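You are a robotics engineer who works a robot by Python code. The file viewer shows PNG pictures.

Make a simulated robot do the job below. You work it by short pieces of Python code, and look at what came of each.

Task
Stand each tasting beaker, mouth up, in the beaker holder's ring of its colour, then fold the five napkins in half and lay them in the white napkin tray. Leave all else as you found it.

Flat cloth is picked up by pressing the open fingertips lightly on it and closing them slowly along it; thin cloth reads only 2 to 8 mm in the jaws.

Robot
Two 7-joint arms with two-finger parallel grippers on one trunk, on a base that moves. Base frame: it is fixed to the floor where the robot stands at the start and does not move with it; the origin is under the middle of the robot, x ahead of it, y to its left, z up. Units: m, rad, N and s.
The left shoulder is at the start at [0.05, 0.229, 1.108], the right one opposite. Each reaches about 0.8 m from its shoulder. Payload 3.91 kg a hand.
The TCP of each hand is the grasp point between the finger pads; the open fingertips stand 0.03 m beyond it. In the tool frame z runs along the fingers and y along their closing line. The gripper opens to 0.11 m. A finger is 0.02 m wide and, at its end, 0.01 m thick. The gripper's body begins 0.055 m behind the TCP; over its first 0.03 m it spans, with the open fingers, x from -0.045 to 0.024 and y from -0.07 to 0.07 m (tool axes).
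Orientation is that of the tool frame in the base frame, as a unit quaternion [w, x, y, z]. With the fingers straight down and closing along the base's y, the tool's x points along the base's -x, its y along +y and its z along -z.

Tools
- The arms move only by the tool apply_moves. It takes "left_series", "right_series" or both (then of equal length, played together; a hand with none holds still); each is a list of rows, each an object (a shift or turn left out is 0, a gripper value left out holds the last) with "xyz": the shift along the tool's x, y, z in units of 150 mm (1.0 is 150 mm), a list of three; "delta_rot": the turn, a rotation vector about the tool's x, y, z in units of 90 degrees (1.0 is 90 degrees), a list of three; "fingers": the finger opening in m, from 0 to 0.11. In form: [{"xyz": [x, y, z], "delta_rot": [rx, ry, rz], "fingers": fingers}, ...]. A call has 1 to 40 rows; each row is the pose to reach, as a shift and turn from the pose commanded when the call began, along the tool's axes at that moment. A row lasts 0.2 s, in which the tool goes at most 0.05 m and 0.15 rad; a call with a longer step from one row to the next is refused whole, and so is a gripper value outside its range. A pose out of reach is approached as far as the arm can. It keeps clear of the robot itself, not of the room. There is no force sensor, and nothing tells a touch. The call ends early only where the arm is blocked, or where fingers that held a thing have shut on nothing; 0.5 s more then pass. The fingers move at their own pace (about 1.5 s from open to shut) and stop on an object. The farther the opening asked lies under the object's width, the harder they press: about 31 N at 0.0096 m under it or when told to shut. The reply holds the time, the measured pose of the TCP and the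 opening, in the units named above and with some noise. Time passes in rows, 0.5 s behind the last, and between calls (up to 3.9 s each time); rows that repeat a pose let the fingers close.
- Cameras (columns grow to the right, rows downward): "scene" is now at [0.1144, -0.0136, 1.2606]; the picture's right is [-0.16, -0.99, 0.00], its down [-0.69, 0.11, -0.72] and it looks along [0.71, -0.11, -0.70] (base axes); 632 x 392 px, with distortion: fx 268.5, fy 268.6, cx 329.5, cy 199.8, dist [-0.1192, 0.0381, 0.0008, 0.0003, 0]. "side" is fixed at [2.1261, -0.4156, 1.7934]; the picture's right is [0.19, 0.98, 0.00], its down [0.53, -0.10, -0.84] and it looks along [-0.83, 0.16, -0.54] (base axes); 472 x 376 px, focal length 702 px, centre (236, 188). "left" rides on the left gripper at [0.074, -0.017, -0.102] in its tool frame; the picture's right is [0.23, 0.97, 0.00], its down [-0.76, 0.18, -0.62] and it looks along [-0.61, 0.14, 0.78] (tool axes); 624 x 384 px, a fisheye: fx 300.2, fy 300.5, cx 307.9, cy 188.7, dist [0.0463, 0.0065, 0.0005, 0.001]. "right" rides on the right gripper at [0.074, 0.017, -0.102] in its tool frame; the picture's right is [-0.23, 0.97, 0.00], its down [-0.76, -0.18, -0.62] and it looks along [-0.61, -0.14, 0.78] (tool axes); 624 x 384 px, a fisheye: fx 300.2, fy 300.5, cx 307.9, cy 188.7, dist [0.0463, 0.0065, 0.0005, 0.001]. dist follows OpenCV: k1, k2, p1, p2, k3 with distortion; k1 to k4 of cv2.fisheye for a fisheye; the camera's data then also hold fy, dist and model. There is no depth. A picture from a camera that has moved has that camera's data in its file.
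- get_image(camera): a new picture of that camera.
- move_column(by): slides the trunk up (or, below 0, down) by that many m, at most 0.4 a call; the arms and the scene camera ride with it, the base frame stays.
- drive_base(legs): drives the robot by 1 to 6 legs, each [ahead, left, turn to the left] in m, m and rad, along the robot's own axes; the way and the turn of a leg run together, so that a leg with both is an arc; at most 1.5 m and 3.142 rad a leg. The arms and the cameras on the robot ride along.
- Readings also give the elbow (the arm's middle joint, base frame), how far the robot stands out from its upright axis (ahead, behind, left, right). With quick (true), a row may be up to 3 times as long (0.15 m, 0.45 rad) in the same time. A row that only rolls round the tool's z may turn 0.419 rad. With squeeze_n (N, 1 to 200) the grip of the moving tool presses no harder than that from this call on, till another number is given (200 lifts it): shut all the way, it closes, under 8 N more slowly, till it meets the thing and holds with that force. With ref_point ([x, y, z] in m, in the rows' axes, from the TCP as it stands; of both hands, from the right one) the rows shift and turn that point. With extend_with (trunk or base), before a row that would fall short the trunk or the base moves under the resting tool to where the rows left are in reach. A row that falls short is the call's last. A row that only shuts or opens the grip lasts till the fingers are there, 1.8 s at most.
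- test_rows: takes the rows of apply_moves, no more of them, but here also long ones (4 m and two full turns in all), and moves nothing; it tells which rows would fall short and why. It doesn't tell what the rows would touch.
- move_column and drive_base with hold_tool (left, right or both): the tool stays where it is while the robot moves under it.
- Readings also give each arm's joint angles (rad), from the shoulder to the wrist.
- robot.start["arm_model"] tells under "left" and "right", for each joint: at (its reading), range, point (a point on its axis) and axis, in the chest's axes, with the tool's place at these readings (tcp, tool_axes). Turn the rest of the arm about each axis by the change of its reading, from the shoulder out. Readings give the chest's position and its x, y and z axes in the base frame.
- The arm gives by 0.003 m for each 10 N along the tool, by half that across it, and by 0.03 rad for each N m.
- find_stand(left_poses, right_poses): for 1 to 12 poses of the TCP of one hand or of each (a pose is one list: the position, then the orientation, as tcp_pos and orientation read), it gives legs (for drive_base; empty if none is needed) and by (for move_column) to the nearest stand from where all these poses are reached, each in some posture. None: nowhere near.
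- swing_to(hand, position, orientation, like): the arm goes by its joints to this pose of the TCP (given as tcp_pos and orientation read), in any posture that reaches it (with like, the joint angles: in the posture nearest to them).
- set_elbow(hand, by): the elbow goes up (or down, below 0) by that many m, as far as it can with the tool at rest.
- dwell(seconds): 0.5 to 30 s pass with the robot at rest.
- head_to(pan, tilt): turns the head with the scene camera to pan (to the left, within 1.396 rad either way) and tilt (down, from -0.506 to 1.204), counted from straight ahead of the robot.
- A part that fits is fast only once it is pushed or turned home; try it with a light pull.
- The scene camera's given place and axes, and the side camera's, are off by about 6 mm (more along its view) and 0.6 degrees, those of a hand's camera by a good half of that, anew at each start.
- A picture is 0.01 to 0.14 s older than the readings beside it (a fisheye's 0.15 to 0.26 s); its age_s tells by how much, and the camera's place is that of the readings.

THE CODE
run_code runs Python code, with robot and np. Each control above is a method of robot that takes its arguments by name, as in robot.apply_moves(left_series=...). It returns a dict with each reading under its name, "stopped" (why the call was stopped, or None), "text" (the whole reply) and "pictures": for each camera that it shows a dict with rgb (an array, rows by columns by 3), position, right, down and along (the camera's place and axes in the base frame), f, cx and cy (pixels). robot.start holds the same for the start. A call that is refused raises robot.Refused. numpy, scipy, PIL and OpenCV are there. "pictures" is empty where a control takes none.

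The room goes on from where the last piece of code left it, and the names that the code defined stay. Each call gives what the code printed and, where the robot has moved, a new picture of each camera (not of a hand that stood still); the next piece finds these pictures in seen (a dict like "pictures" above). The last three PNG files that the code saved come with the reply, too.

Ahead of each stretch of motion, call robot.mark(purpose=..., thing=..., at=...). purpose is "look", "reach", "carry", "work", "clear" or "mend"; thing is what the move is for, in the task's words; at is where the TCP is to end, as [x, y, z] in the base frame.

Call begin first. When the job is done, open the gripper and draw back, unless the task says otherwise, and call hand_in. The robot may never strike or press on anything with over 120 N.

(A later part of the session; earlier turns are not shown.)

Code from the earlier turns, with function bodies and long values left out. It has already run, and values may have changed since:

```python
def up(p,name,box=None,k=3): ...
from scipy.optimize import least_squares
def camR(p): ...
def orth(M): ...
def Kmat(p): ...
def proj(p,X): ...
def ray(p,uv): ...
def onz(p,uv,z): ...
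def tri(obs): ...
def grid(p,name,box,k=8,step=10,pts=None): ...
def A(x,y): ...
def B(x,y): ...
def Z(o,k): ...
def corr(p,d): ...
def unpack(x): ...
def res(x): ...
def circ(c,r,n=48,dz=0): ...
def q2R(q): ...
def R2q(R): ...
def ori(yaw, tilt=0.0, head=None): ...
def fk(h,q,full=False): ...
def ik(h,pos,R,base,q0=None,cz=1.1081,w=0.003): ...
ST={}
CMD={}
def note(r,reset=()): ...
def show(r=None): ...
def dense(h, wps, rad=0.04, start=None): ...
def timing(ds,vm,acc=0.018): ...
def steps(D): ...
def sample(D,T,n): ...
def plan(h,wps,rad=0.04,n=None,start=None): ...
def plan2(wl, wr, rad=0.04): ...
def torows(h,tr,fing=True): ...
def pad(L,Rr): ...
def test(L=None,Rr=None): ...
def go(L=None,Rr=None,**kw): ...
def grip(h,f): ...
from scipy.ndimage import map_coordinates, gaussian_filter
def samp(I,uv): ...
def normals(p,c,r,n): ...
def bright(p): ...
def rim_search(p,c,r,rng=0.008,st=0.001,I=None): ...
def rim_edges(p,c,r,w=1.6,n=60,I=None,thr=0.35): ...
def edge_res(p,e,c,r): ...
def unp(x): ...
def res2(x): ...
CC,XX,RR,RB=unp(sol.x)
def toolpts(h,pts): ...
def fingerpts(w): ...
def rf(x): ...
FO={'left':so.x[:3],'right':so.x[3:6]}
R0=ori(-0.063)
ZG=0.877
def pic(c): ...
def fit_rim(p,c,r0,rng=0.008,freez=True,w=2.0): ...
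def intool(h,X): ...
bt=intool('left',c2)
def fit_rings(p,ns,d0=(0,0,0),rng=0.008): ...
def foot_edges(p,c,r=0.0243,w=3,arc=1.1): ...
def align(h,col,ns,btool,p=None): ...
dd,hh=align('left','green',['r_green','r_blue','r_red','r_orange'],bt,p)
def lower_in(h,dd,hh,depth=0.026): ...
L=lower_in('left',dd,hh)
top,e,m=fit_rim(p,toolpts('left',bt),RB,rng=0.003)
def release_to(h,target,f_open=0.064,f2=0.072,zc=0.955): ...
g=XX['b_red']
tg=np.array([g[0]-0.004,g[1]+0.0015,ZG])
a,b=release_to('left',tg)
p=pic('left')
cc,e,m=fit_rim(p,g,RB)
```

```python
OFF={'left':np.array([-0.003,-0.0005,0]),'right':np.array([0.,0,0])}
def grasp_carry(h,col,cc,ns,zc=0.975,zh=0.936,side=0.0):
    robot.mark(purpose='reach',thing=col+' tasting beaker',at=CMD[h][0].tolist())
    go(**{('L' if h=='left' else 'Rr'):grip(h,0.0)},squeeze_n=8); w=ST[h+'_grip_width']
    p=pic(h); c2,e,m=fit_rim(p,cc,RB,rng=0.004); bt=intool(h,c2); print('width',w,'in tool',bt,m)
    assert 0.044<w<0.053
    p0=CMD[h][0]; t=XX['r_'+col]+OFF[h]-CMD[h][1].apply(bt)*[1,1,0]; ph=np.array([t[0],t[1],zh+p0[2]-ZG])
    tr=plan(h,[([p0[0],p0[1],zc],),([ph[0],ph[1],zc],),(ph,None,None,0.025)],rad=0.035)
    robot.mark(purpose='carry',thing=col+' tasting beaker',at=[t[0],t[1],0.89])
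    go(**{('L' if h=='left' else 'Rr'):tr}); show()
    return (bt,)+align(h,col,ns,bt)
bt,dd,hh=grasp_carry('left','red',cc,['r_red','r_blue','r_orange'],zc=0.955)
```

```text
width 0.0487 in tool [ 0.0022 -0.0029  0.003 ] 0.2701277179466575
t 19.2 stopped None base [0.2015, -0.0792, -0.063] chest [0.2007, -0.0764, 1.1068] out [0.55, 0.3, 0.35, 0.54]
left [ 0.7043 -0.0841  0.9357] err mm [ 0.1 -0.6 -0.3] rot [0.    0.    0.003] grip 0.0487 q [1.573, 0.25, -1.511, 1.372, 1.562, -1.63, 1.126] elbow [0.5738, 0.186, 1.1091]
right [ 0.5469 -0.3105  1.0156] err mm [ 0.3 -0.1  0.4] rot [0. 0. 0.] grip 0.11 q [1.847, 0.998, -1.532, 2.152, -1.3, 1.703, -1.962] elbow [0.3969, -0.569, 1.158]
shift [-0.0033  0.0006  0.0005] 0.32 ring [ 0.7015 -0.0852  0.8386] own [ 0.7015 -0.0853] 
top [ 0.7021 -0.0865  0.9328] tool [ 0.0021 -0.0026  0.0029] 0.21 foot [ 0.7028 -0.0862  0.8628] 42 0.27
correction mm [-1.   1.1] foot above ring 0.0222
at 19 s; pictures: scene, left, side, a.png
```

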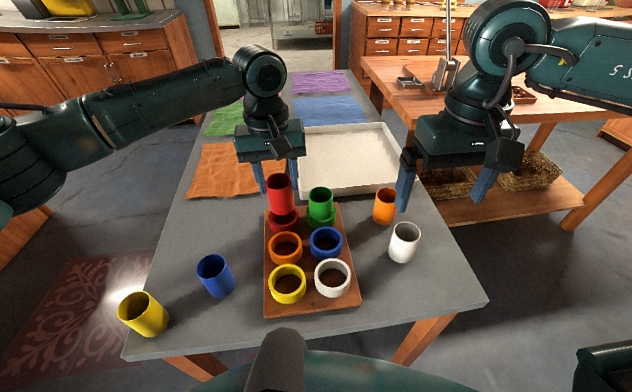

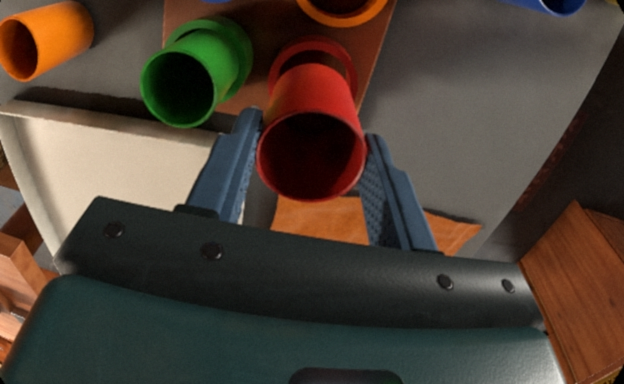

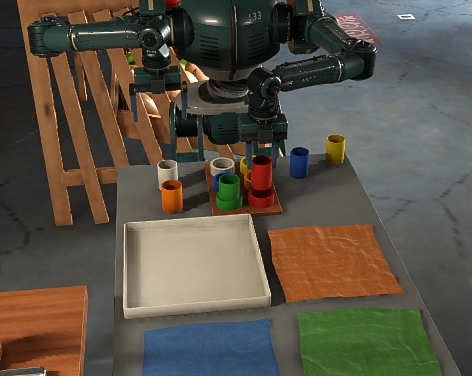

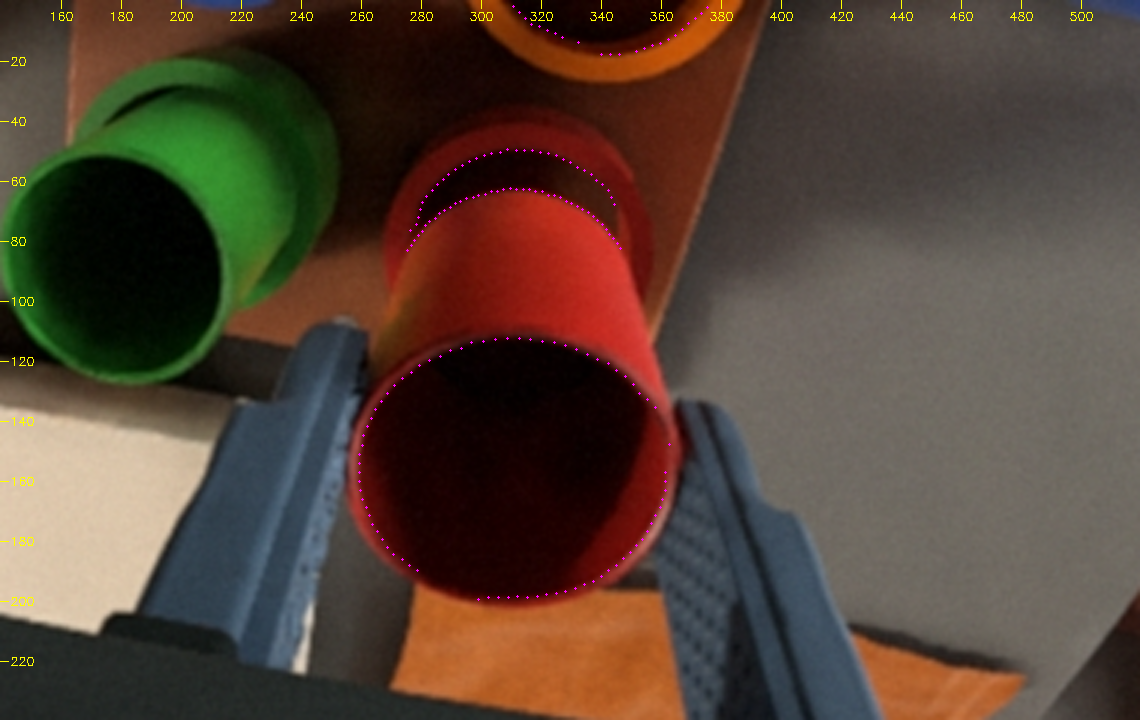

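```python
def seat(h,col,dd,hh,bt):
    tr=lower_in(h,dd,hh,0.0245)
    robot.mark(purpose='carry',thing=col+' tasting beaker',at=tr[-1][0].tolist())
    go(**{('L' if h=='left' else 'Rr'):tr}); show()
    p=pic(h); top,e,m=fit_rim(p,toolpts(h,bt),RB,rng=0.003); sl=np.linalg.norm(intool(h,top)-bt); print('top',top,'slip',sl)
    up(p,'a.png',(180,0,480,240),2)
    return sl<0.002 and ST[h+'_tcp_pos'][2]-CMD[h][0][2]<0.004
ok=seat('left','red',dd,hh,bt); print(ok)
```

```text
t 20.9 stopped None base [0.2015, -0.0792, -0.063] chest [0.2007, -0.0763, 1.1068] out [0.55, 0.3, 0.35, 0.54]
left [ 0.7035 -0.0826  0.8892] err mm [ 0.3 -0.2 -0.1] rot [0.    0.002 0.003] grip 0.0487 q [1.492, 0.255, -1.546, 1.377, 1.497, -1.562, 1.124] elbow [0.5728, 0.188, 1.0841]
right [ 0.5469 -0.3105  1.0155] err mm [ 0.3 -0.1  0.3] rot [0. 0. 0.] grip 0.11 q [1.847, 0.998, -1.532, 2.152, -1.3, 1.703, -1.962] elbow [0.3969, -0.569, 1.158]
top [ 0.7013 -0.0853  0.8862] slip 0.0002559872335000934
True
at 21 s; pictures: scene, left, side, a.png
```

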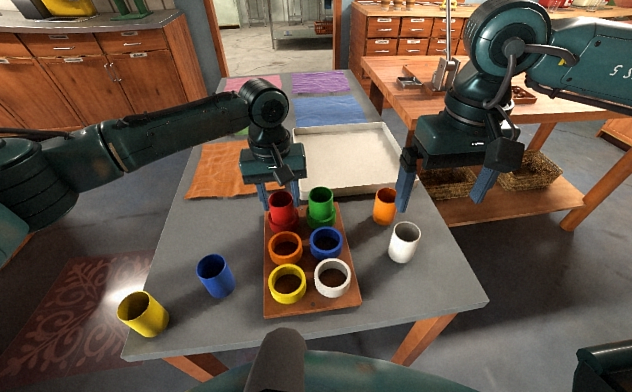

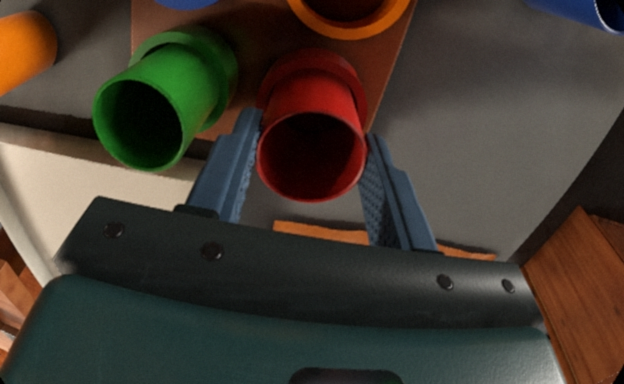

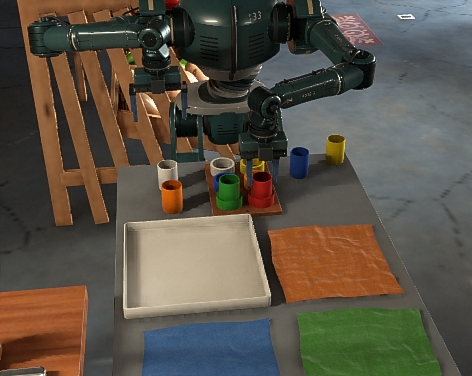

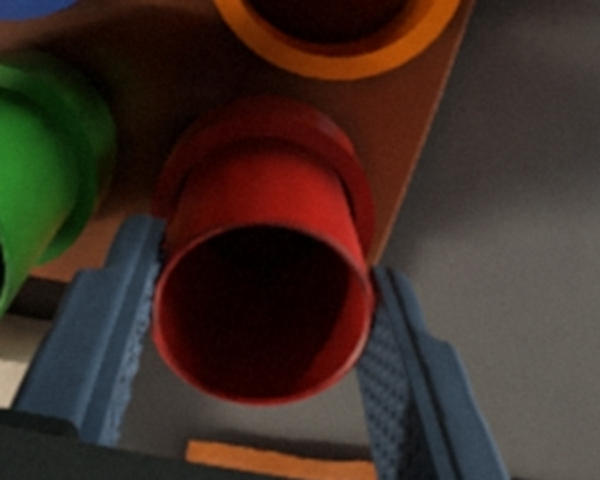

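```python
g=XX['b_yellow']; tg=np.array([g[0]-0.004,g[1]+0.002,ZG])
a,b=release_to('left',tg,f_open=0.060)
robot.mark(purpose='clear',thing='red tasting beaker',at=a[0][0].tolist())
go(a[:1]); print(ST['left_grip_width'])
g2=XX['b_orange']; tg2=np.array([g2[0]+0.001,g2[1]+0.001,ZG+0.003])
Rr=plan('right',[([tg2[0]-0.004,tg2[1],0.97],R0,0.075),(tg2,R0,0.075,0.03)],rad=0.06,n=len(b))
robot.mark(purpose='reach',thing='orange tasting beaker (right hand) and yellow tasting beaker (left hand)',at=tg2.tolist())
go(b,Rr); show()
p=pic('left'); cy_,e,m=fit_rim(p,g,RB); print(cy_,len(e),m,'in tool',intool('left',cy_))
p=pic('right'); cc,e,m=fit_rim(p,g2,RB); print(cc,len(e),m,'in tool',intool('right',cc),FO['right'])
grid(p,'a.png',(140,20,480,260),3,20,np.vstack([e,proj(p,circ(cc,0.0243,dz=-0.07))]))
```

```text
0.0596
t 24.7 stopped None base [0.2015, -0.0792, -0.063] chest [0.2006, -0.0764, 1.111] out [0.54, 0.3, 0.58, 0.48]
left [0.5297 0.1626 0.8771] err mm [-0.3 -0.3  0.1] rot [-0.004  0.004  0.003] grip 0.071 q [1.347, 1.262, -1.51, 2.361, 1.421, -1.511, 1.103] elbow [0.394, 0.4298, 1.087]
right [ 0.6824 -0.3046  0.8802] err mm [-0.2 -0.1  0.2] rot [-0.002  0.004  0.003] grip 0.0758 q [1.539, 0.721, -1.656, 1.623, -1.599, 1.47, -2.239] elbow [0.4689, -0.5129, 1.1021]
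[0.5289 0.1595 0.8767] 86 0.278454406893143 in tool [ 0.0006 -0.0031  0.0004]
[ 0.6788 -0.3041  0.8752] 84 0.2106521082340971 in tool [0.0036 0.0003 0.005 ] [ 0.0031 -0.0015  0.0041]
at 25 s; pictures: scene, right, left, side, a.png
```

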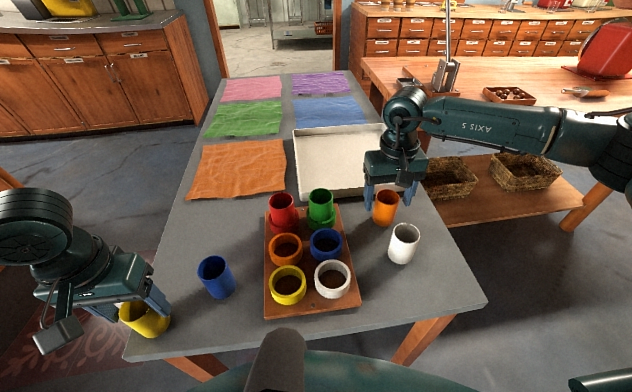

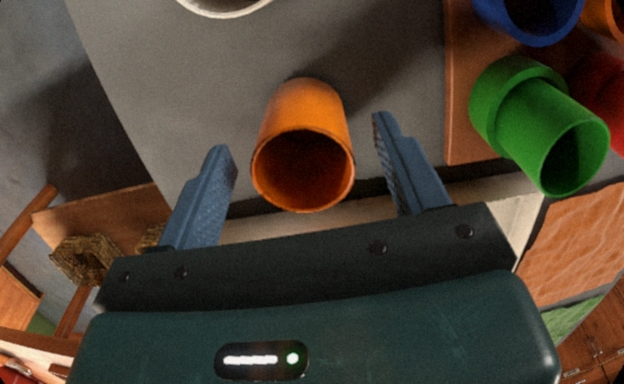

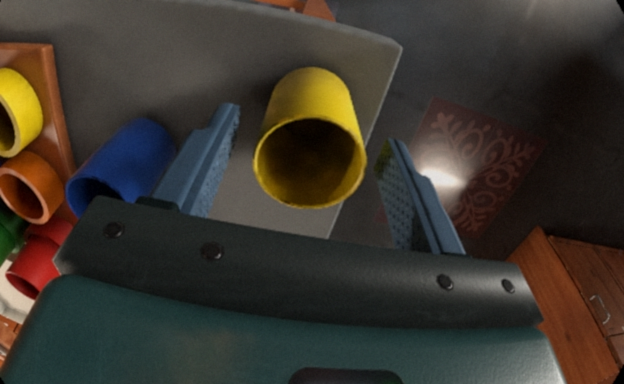

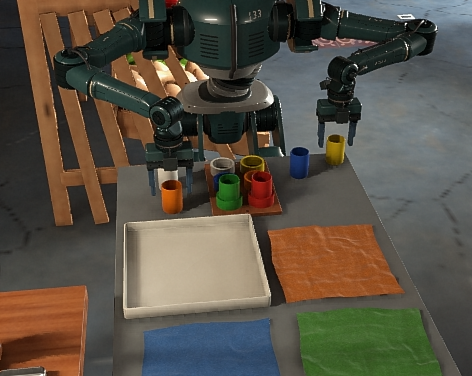

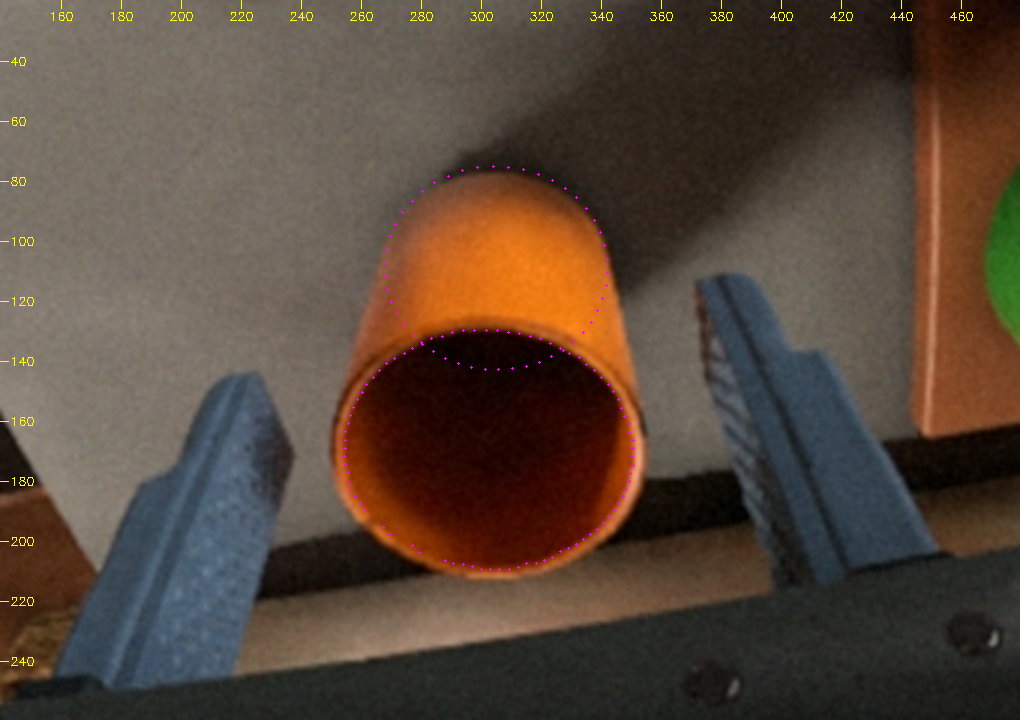

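```python
OFF['right']=np.array([-0.001,0.001,0])
bt,dd,hh=grasp_carry('right','orange',cc,['r_orange','r_blue','r_yellow','r_white'],zc=0.99)
```

```text
width 0.0483 in tool [ 0.0034 -0.0006  0.0052] 0.28620817587487457
t 29.8 stopped None base [0.2015, -0.0792, -0.063] chest [0.2006, -0.0761, 1.1082] out [0.47, 0.3, 0.58, 0.32]
left [0.5298 0.1625 0.8774] err mm [-0.2 -0.4  0.4] rot [-0.004  0.004  0.003] grip 0.071 q [1.41, 1.264, -1.562, 2.363, 1.436, -1.503, 1.107] elbow [0.395, 0.431, 1.0898]
right [ 0.6315 -0.0789  0.9388] err mm [ 0.2  0.4 -0.2] rot [-0.002 -0.002  0.001] grip 0.0483 q [1.676, 0.185, -1.63, 1.581, -1.471, 1.532, -1.752] elbow [0.5399, -0.3651, 1.1388]
shift [-0.002   0.0025 -0.0008] 0.38 ring [ 0.6268 -0.0782  0.8373] own [ 0.6267 -0.0781] 
top [ 0.6281 -0.0793  0.9339] tool [ 0.0034 -0.0006  0.0049] 0.28 foot [ 0.6292 -0.0797  0.8639] 42 0.3
correction mm [-1.9  1.4] foot above ring 0.0246
at 30 s; pictures: scene, right, side, a.png
```

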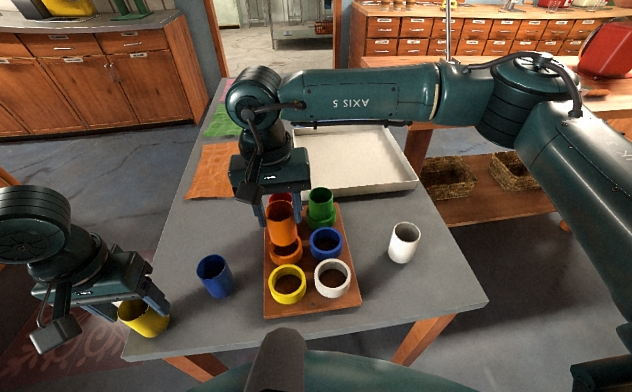

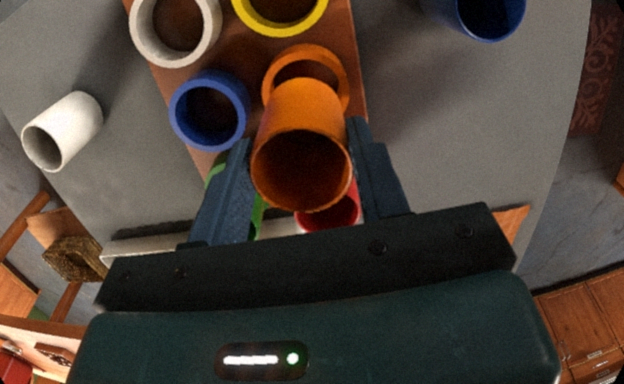

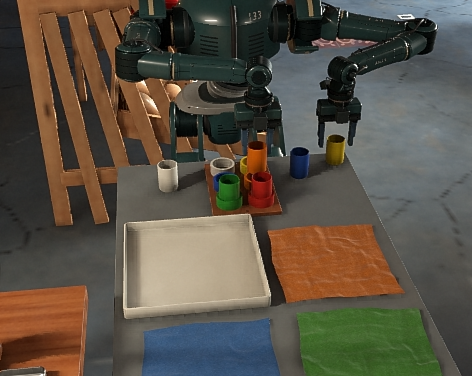

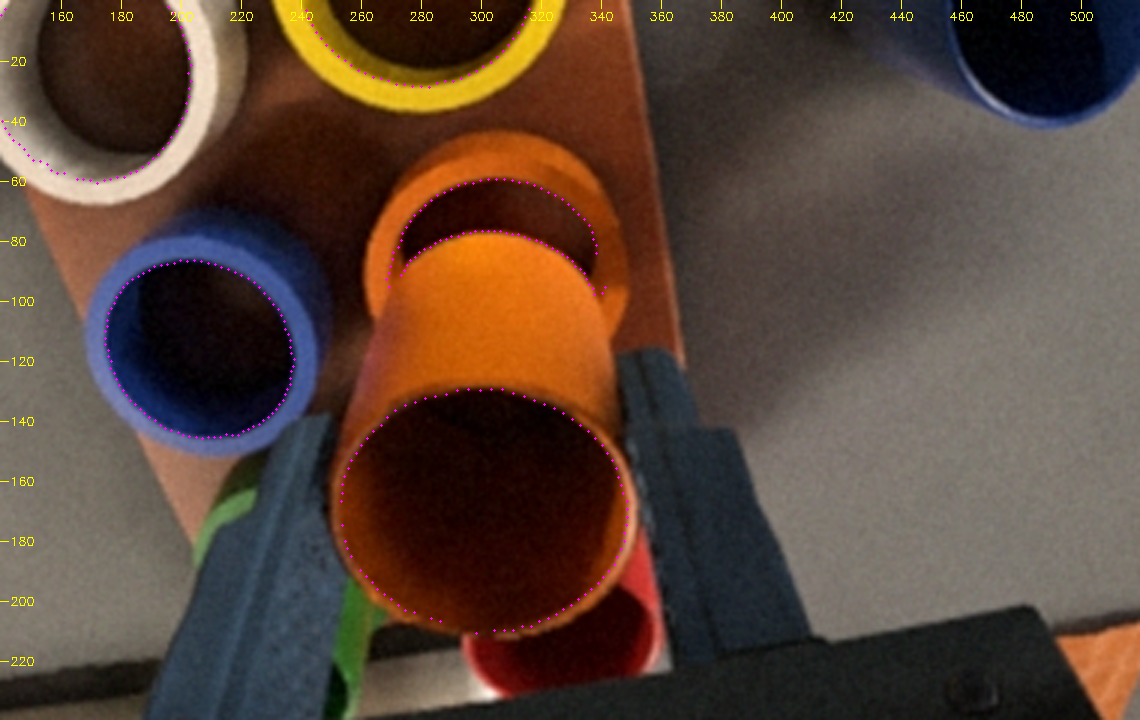

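```python
ok=seat('right','orange',dd,0.0232,bt); print(ok)
```

```text
t 31.3 stopped None base [0.2015, -0.0792, -0.063] chest [0.2005, -0.0762, 1.1082] out [0.47, 0.3, 0.58, 0.32]
left [0.5298 0.1625 0.8774] err mm [-0.2 -0.4  0.4] rot [-0.004  0.004  0.003] grip 0.071 q [1.41, 1.264, -1.562, 2.363, 1.436, -1.503, 1.107] elbow [0.395, 0.431, 1.0898]
right [ 0.6297 -0.0778  0.8924] err mm [0.2 0.2 1.1] rot [-0.002 -0.002  0.001] grip 0.0483 q [1.6, 0.176, -1.686, 1.583, -1.546, 1.463, -1.74] elbow [0.5419, -0.363, 1.1151]
top [ 0.6262 -0.0779  0.8876] slip 0.00044540501539932267
True
at 31 s; pictures: scene, right, side, a.png
```

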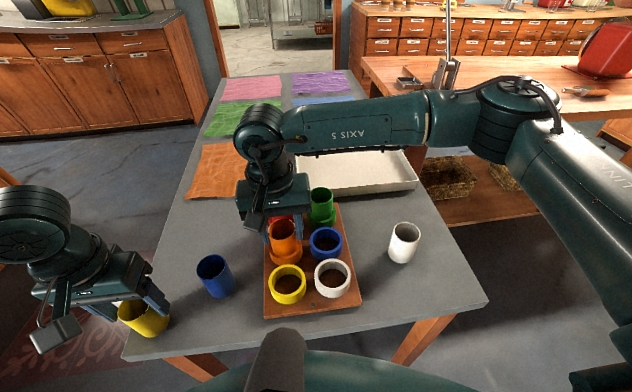

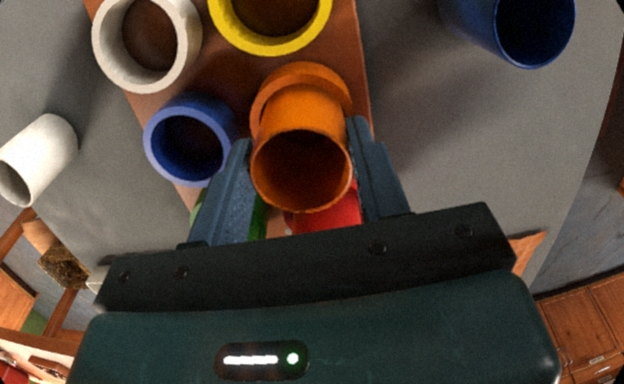

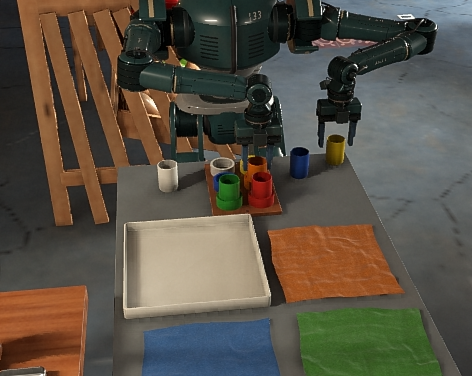

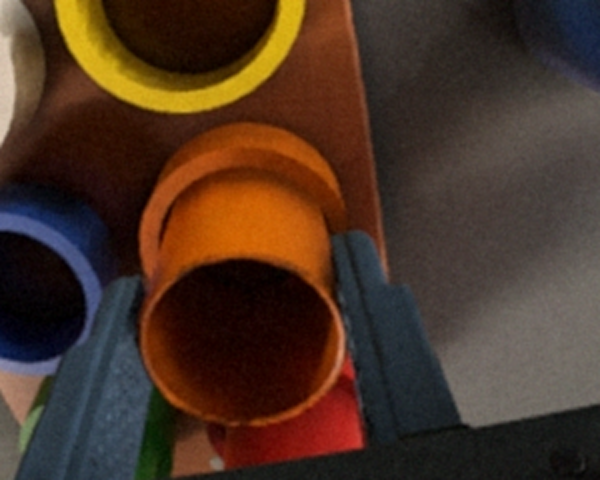

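```python
g2=XX['b_white']; tg2=np.array([g2[0]+0.001,g2[1]+0.002,ZG+0.003])
a,b=release_to('right',tg2,f_open=0.060,zc=0.96)
robot.mark(purpose='clear',thing='orange tasting beaker',at=a[0][0].tolist())
go(Rr=a[:1]); print(ST['right_grip_width'])
robot.mark(purpose='reach',thing='white tasting beaker',at=tg2.tolist())
go(Rr=b); show()
p=pic('right'); cc,e,m=fit_rim(p,g2,RB); it=intool('right',cc); print(cc,len(e),m,'in tool',it)
grid(p,'b.png',(140,20,480,260),2,20,np.vstack([e,proj(p,circ(cc,0.0243,dz=-0.07))]))
if abs(it[0]-0.003)<0.004 and abs(it[1]+0.0006)<0.003:
    OFF['right']=np.array([-0.003,0.002,0])
    bt,dd,hh=grasp_carry('right','white',cc,['r_white','r_yellow'],zc=0.96)
```

```text
0.0605
t 34.5 stopped None base [0.2015, -0.0792, -0.063] chest [0.2005, -0.0764, 1.1075] out [0.44, 0.3, 0.58, 0.53]
left [0.5298 0.1625 0.8775] err mm [-0.2 -0.4  0.5] rot [-0.004  0.004  0.003] grip 0.071 q [1.412, 1.264, -1.562, 2.363, 1.438, -1.504, 1.107] elbow [0.395, 0.431, 1.0898]
right [ 0.5838 -0.3033  0.8804] err mm [-0.1 -0.5  0.4] rot [ 0.002  0.002 -0.001] grip 0.0708 q [1.595, 0.918, -1.726, 2.053, -1.62, 1.442, -2.005] elbow [0.4241, -0.5549, 1.109]
[ 0.5804 -0.3034  0.8741] 90 0.2038200374256789 in tool [ 0.0033 -0.0003  0.0063]
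width 0.0493 in tool [ 0.0033 -0.0003  0.0046] 0.2034971303780414
t 38.5 stopped None base [0.2015, -0.0792, -0.063] chest [0.2006, -0.0766, 1.1089] out [0.4, 0.3, 0.58, 0.41]
left [0.5298 0.1624 0.8774] err mm [-0.2 -0.5  0.4] rot [-0.004  0.004  0.001] grip 0.071 q [1.408, 1.264, -1.564, 2.363, 1.435, -1.501, 1.107] elbow [0.3952, 0.4311, 1.091]
right [ 0.5484 -0.1539  0.9387] err mm [ 0.  -0.1 -0.3] rot [0.    0.004 0.001] grip 0.0493 q [1.691, 0.482, -1.627, 2.054, -1.475, 1.522, -1.574] elbow [0.509, -0.452, 1.1419]
shift [-0.0018  0.002  -0.0012] 0.31 ring [ 0.5463 -0.1539  0.8369] own [ 0.5462 -0.1535] 
top [ 0.5451 -0.154   0.9342] tool [ 0.0033 -0.0003  0.0045] 0.2 foot [ 0.5458 -0.1545  0.8642] 41 0.2
correction mm [0.8 0.5] foot above ring 0.0253
at 39 s; pictures: scene, right, side, b.png, a.png
```

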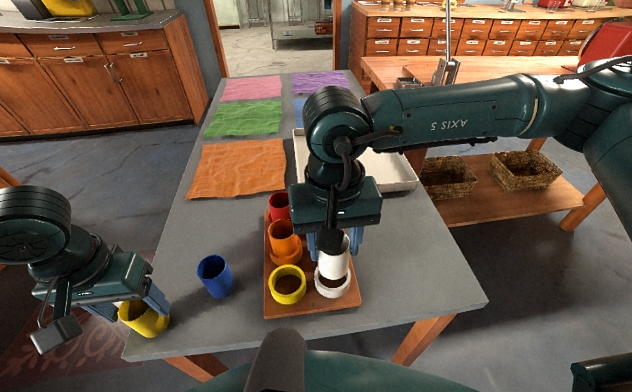

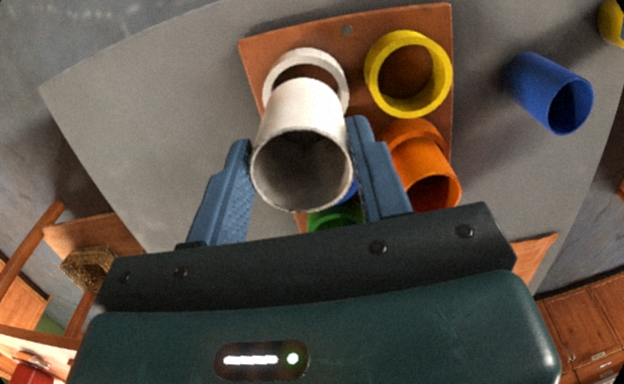

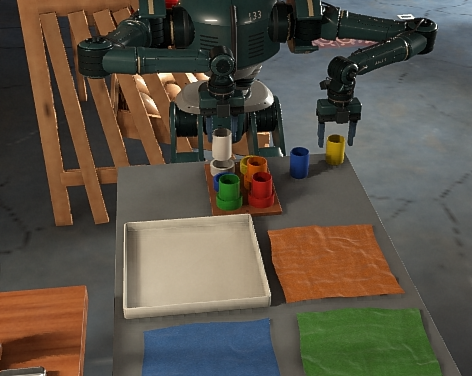

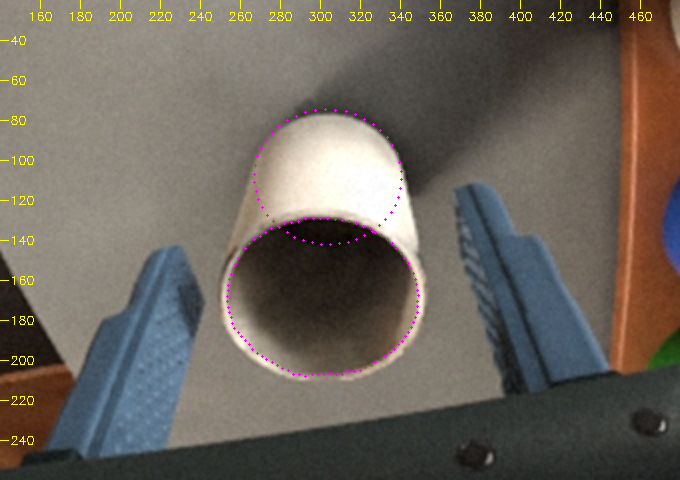

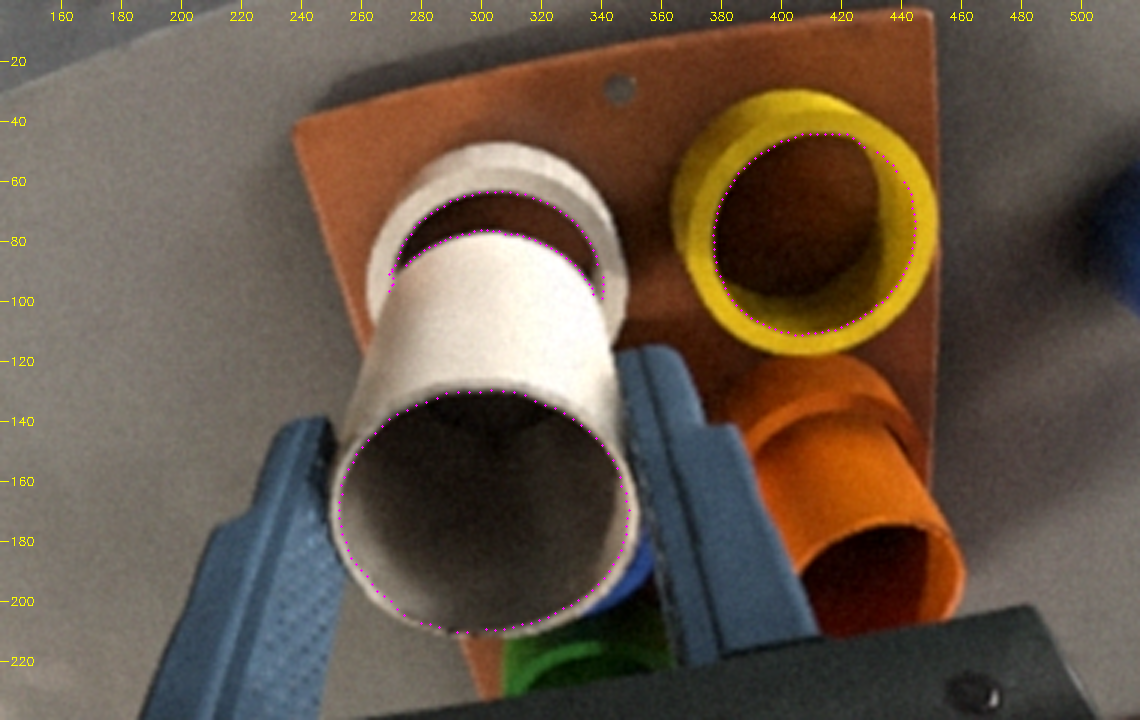

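```python
ok=seat('right','white',dd,0.0232,bt); print(ok)
if ok:
    p0=np.array(ST['right_tcp_pos']); p0[:2]=CMD['right'][0][:2]
    park=np.array([0.52,-0.37,0.99])
    robot.mark(purpose='clear',thing='white tasting beaker',at=park.tolist())
    go(Rr=[(p0,R0,0.06)])
    go(Rr=plan('right',[([p0[0],p0[1],0.965],None,0.06),(park,None,0.07)],rad=0.04)); show()
```

```text
t 40.1 stopped None base [0.2015, -0.0792, -0.063] chest [0.2005, -0.0765, 1.1021] out [0.4, 0.3, 0.58, 0.41]
left [0.5298 0.1625 0.8776] err mm [-0.2 -0.4  0.6] rot [-0.002  0.004  0.001] grip 0.071 q [1.422, 1.265, -1.552, 2.367, 1.457, -1.517, 1.107] elbow [0.395, 0.4309, 1.086]
right [ 0.5498 -0.1535  0.8923] err mm [ 0.7 -0.2  1. ] rot [0.002 0.004 0.001] grip 0.0493 q [1.648, 0.471, -1.717, 2.051, -1.559, 1.438, -1.571] elbow [0.5119, -0.4492, 1.1211]
top [ 0.5464 -0.1535  0.8872] slip 0.0005176359851956837
True
t 42.8 stopped None base [0.2015, -0.0792, -0.063] chest [0.2005, -0.0765, 1.1022] out [0.38, 0.3, 0.58, 0.58]
left [0.5298 0.1626 0.8773] err mm [-0.2 -0.3  0.3] rot [-0.004  0.004  0.001] grip 0.071 q [1.422, 1.265, -1.553, 2.365, 1.456, -1.515, 1.107] elbow [0.395, 0.4309, 1.086]
right [ 0.5201 -0.3703  0.9908] err mm [ 0.1 -0.3  0.8] rot [0.    0.004 0.001] grip 0.0693 q [1.813, 1.236, -1.545, 2.241, -1.346, 1.721, -2.121] elbow [0.334, -0.601, 1.1321]
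at 43 s; pictures: scene, right, side, a.png
```

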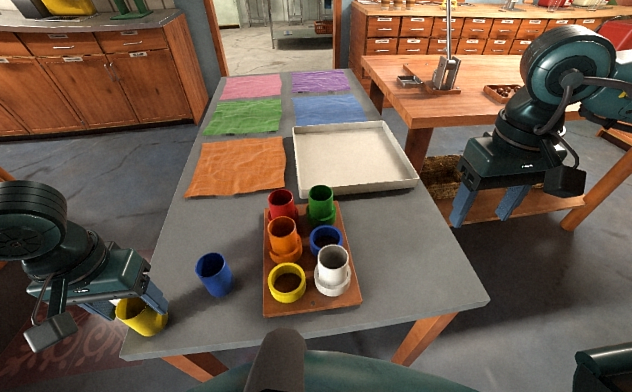

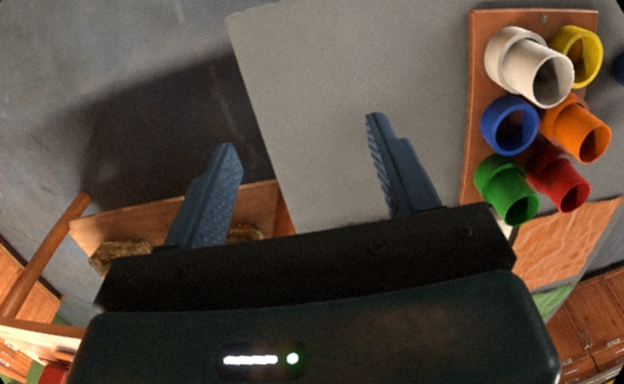

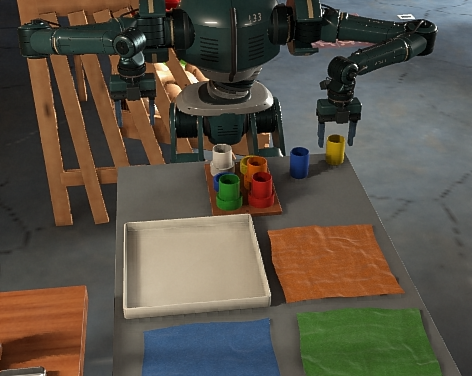

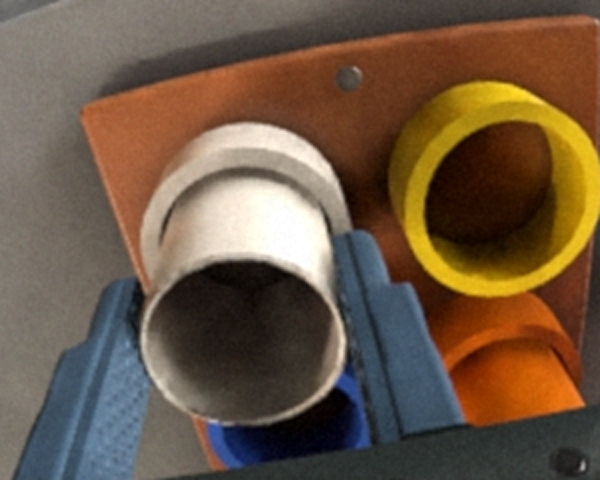

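```python
import inspect
def fit_rings(p,ns,d0=(0,0,0),rng=0.007):
    I=bright(p); best=(-1e9,None)
    for dx in np.arange(-rng,rng+1e-9,0.001):
        for dy in np.arange(-rng,rng+1e-9,0.001):
            d=np.array(d0)+[dx,dy,0]; t=0
            for n in ns:
                a,nn=normals(p,XX[n]+d,RR,40); t+=np.nansum(np.tanh((samp(I,a+nn)-samp(I,a-nn))/0.8))
            if t>best[0]: best=(t,d)
    d=best[1]
    for it in range(3):
        E={n:rim_edges(p,XX[n]+d,RR,w=2.5-0.5*it,n=90,I=I) for n in ns}; E={n:e for n,e in E.items() if len(e)>5}
        so=least_squares(lambda x:np.concatenate([edge_res(p,e,XX[n]+x,RR) for n,e in E.items()]+[np.full(10,x[2]/0.003)]),d,loss='cauchy',f_scale=0.5,x_scale=0.001); d=so.x
    return d,E,np.median(abs(so.fun))
OFF['left']=np.array([-0.003,0.0,0])
bt,dd,hh=grasp_carry('left','yellow',cy_,['r_yellow'],zc=0.98)
```

```text
width 0.0493 in tool [ 0.0007 -0.0029  0.0006] 0.38811272179931444
t 47.4 stopped None base [0.2014, -0.0792, -0.063] chest [0.2006, -0.0764, 1.1029] out [0.4, 0.3, 0.38, 0.58]
left [ 0.5512 -0.0732  0.9359] err mm [ 0.2  0.  -0.1] rot [-0.002  0.     0.001] grip 0.0493 q [1.604, 0.384, -1.527, 2.004, 1.621, -1.606, 1.625] elbow [0.5662, 0.2269, 1.1139]
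right [ 0.5199 -0.3699  0.99  ] err mm [-0.1  0.1  0. ] rot [-0.002  0.004  0.001] grip 0.0693 q [1.812, 1.234, -1.548, 2.243, -1.349, 1.721, -2.117] elbow [0.335, -0.6008, 1.1319]
shift [-0.0031 -0.      0.    ] 0.1 ring [ 0.5501 -0.076   0.8381] own [ 0.5501 -0.076 ] 
top [ 0.5502 -0.0759  0.9354] tool [ 0.0008 -0.0027  0.0005] 0.4 foot [ 0.5511 -0.0756  0.8654] 42 0.32
correction mm [-0.6 -0.3] foot above ring 0.0252
at 47 s; pictures: scene, left, side, a.png
```

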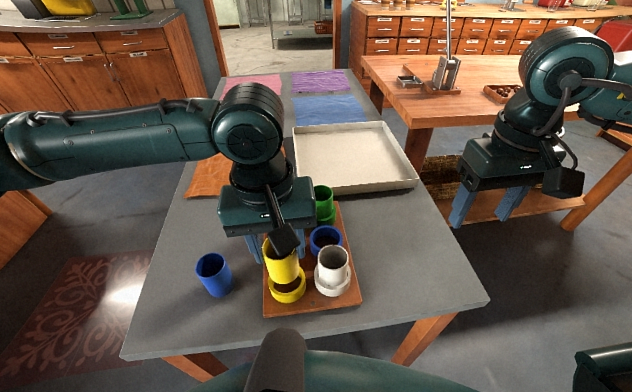

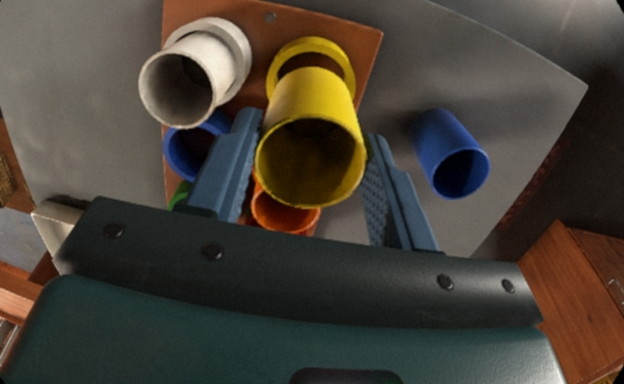

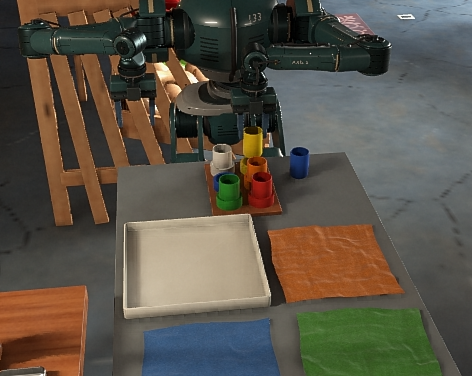

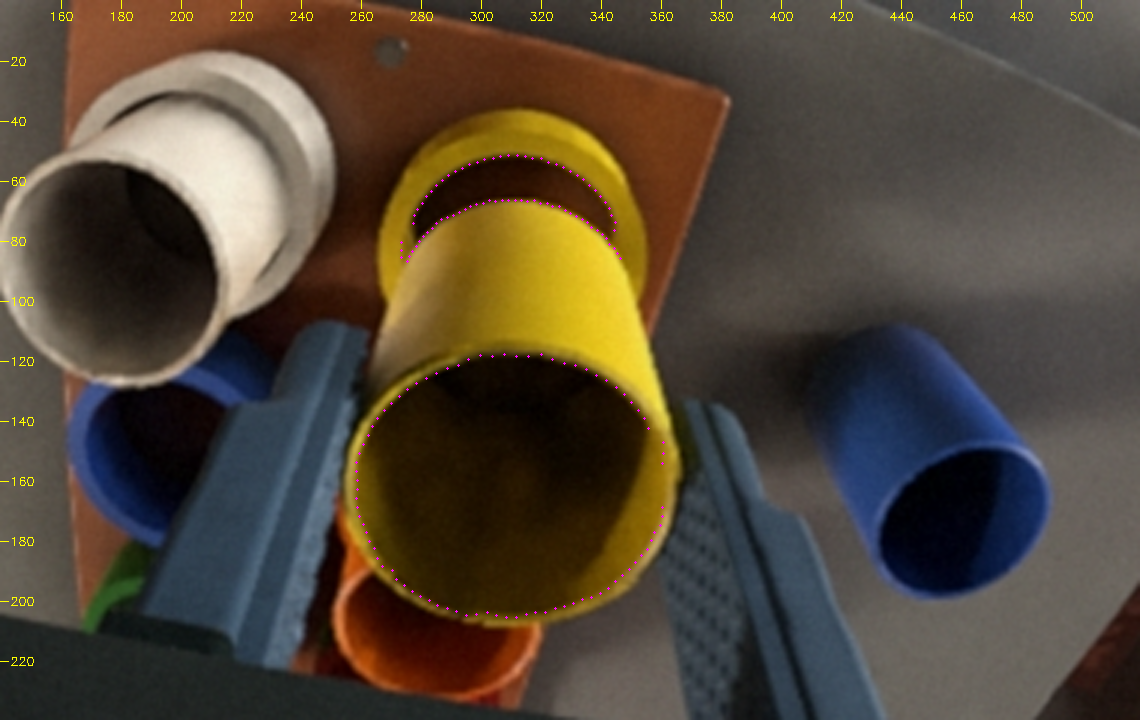

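```python
ok=seat('left','yellow',dd,0.024,bt); print(ok)
if ok:
    g=XX['b_blue']; tg=np.array([g[0]-0.0035,g[1]+0.0025,ZG])
    a,b=release_to('left',tg,f_open=0.060,zc=0.95)
    robot.mark(purpose='clear',thing='yellow tasting beaker',at=a[0][0].tolist())
    go(a[:1]); print(ST['left_grip_width'])
    robot.mark(purpose='reach',thing='blue tasting beaker',at=tg.tolist())
    go(b); show()
    p=pic('left'); cc,e,m=fit_rim(p,g,RB); it=intool('left',cc); print(cc,len(e),m,'in tool',it)
```

```text
t 48.9 stopped None base [0.2015, -0.0792, -0.063] chest [0.2004, -0.0764, 1.1029] out [0.4, 0.3, 0.38, 0.58]
left [ 0.5511 -0.0734  0.8883] err mm [0.7 0.1 0.8] rot [-0.006  0.     0.001] grip 0.0496 q [1.518, 0.384, -1.6, 2.004, 1.504, -1.543, 1.621] elbow [0.5648, 0.228, 1.0869]
right [ 0.5198 -0.3699  0.9903] err mm [-0.2  0.1  0.3] rot [-0.002  0.004  0.001] grip 0.0693 q [1.812, 1.234, -1.546, 2.243, -1.349, 1.721, -2.117] elbow [0.335, -0.6008, 1.1319]
top [ 0.5501 -0.0763  0.8881] slip 0.00037933400508593335
True
0.0605
t 51.6 stopped None base [0.2015, -0.0792, -0.063] chest [0.2006, -0.0764, 1.1026] out [0.42, 0.3, 0.49, 0.58]
left [0.5801 0.0475 0.8767] err mm [ 0.  -0.2 -0.3] rot [-0.002  0.     0.001] grip 0.0716 q [1.464, 0.791, -1.578, 2.122, 1.464, -1.538, 1.337] elbow [0.509, 0.3402, 1.078]
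right [ 0.5199 -0.3699  0.9902] err mm [-0.1  0.1  0.2] rot [-0.002  0.004  0.001] grip 0.0693 q [1.813, 1.234, -1.546, 2.241, -1.347, 1.721, -2.117] elbow [0.335, -0.6008, 1.1319]
[0.5785 0.0445 0.874 ] 80 0.21077710750108553 in tool [ 0.0014 -0.0031  0.0027]
at 52 s; pictures: scene, left, side, a.png
```

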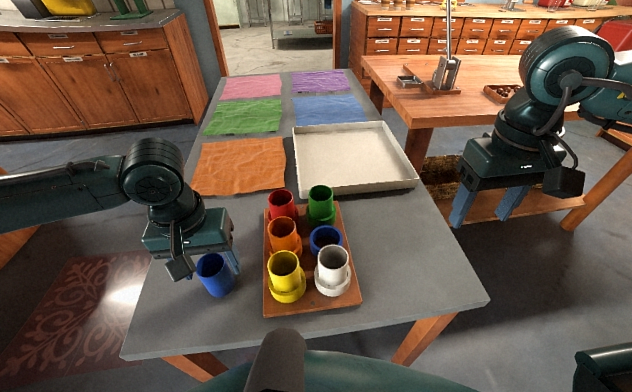

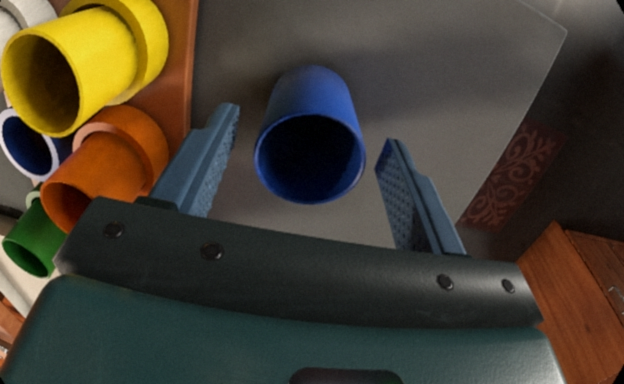

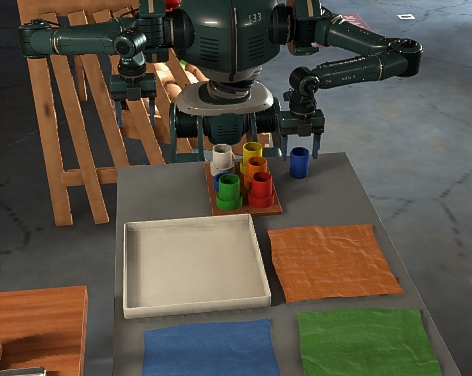

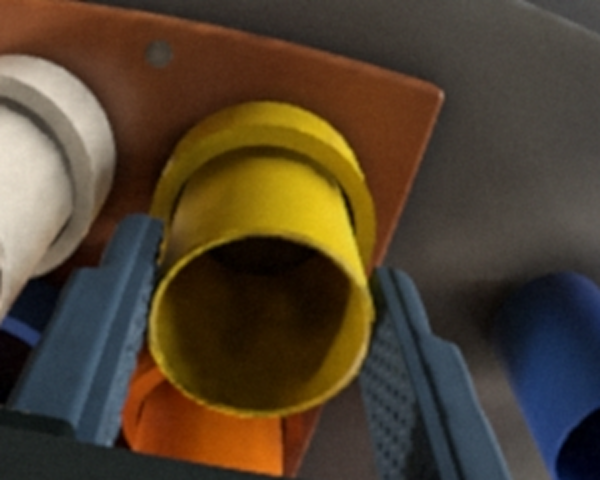

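```python
bt,dd,hh=grasp_carry('left','blue',cc,['r_blue'],zc=0.995)
```

```text
width 0.0496 in tool [ 0.0018 -0.0031  0.0019] 0.276940233194104
t 56.2 stopped None base [0.2015, -0.0792, -0.063] chest [0.2007, -0.0765, 1.1022] out [0.47, 0.3, 0.3, 0.58]
left [ 0.6234 -0.158   0.9355] err mm [ 0.5 -0.2 -0.5] rot [-0.002 -0.002  0.001] grip 0.0496 q [1.62, 0.096, -1.555, 1.508, 1.616, -1.592, 1.417] elbow [0.5753, 0.139, 1.1179]
right [ 0.5198 -0.3699  0.9902] err mm [-0.2  0.1  0.2] rot [-0.002  0.004  0.001] grip 0.0693 q [1.813, 1.234, -1.546, 2.241, -1.347, 1.721, -2.117] elbow [0.335, -0.6008, 1.1319]
shift [-0.0026  0.0007  0.0002] 0.09 ring [ 0.6213 -0.1601  0.8383] own [ 0.6213 -0.1601] 
top [ 0.6219 -0.1606  0.9334] tool [ 0.0014 -0.0027  0.0021] 0.29 foot [ 0.6224 -0.1606  0.8634] 42 0.19
correction mm [-0.9  0.5] foot above ring 0.0231
at 56 s; pictures: scene, left, side, a.png
```

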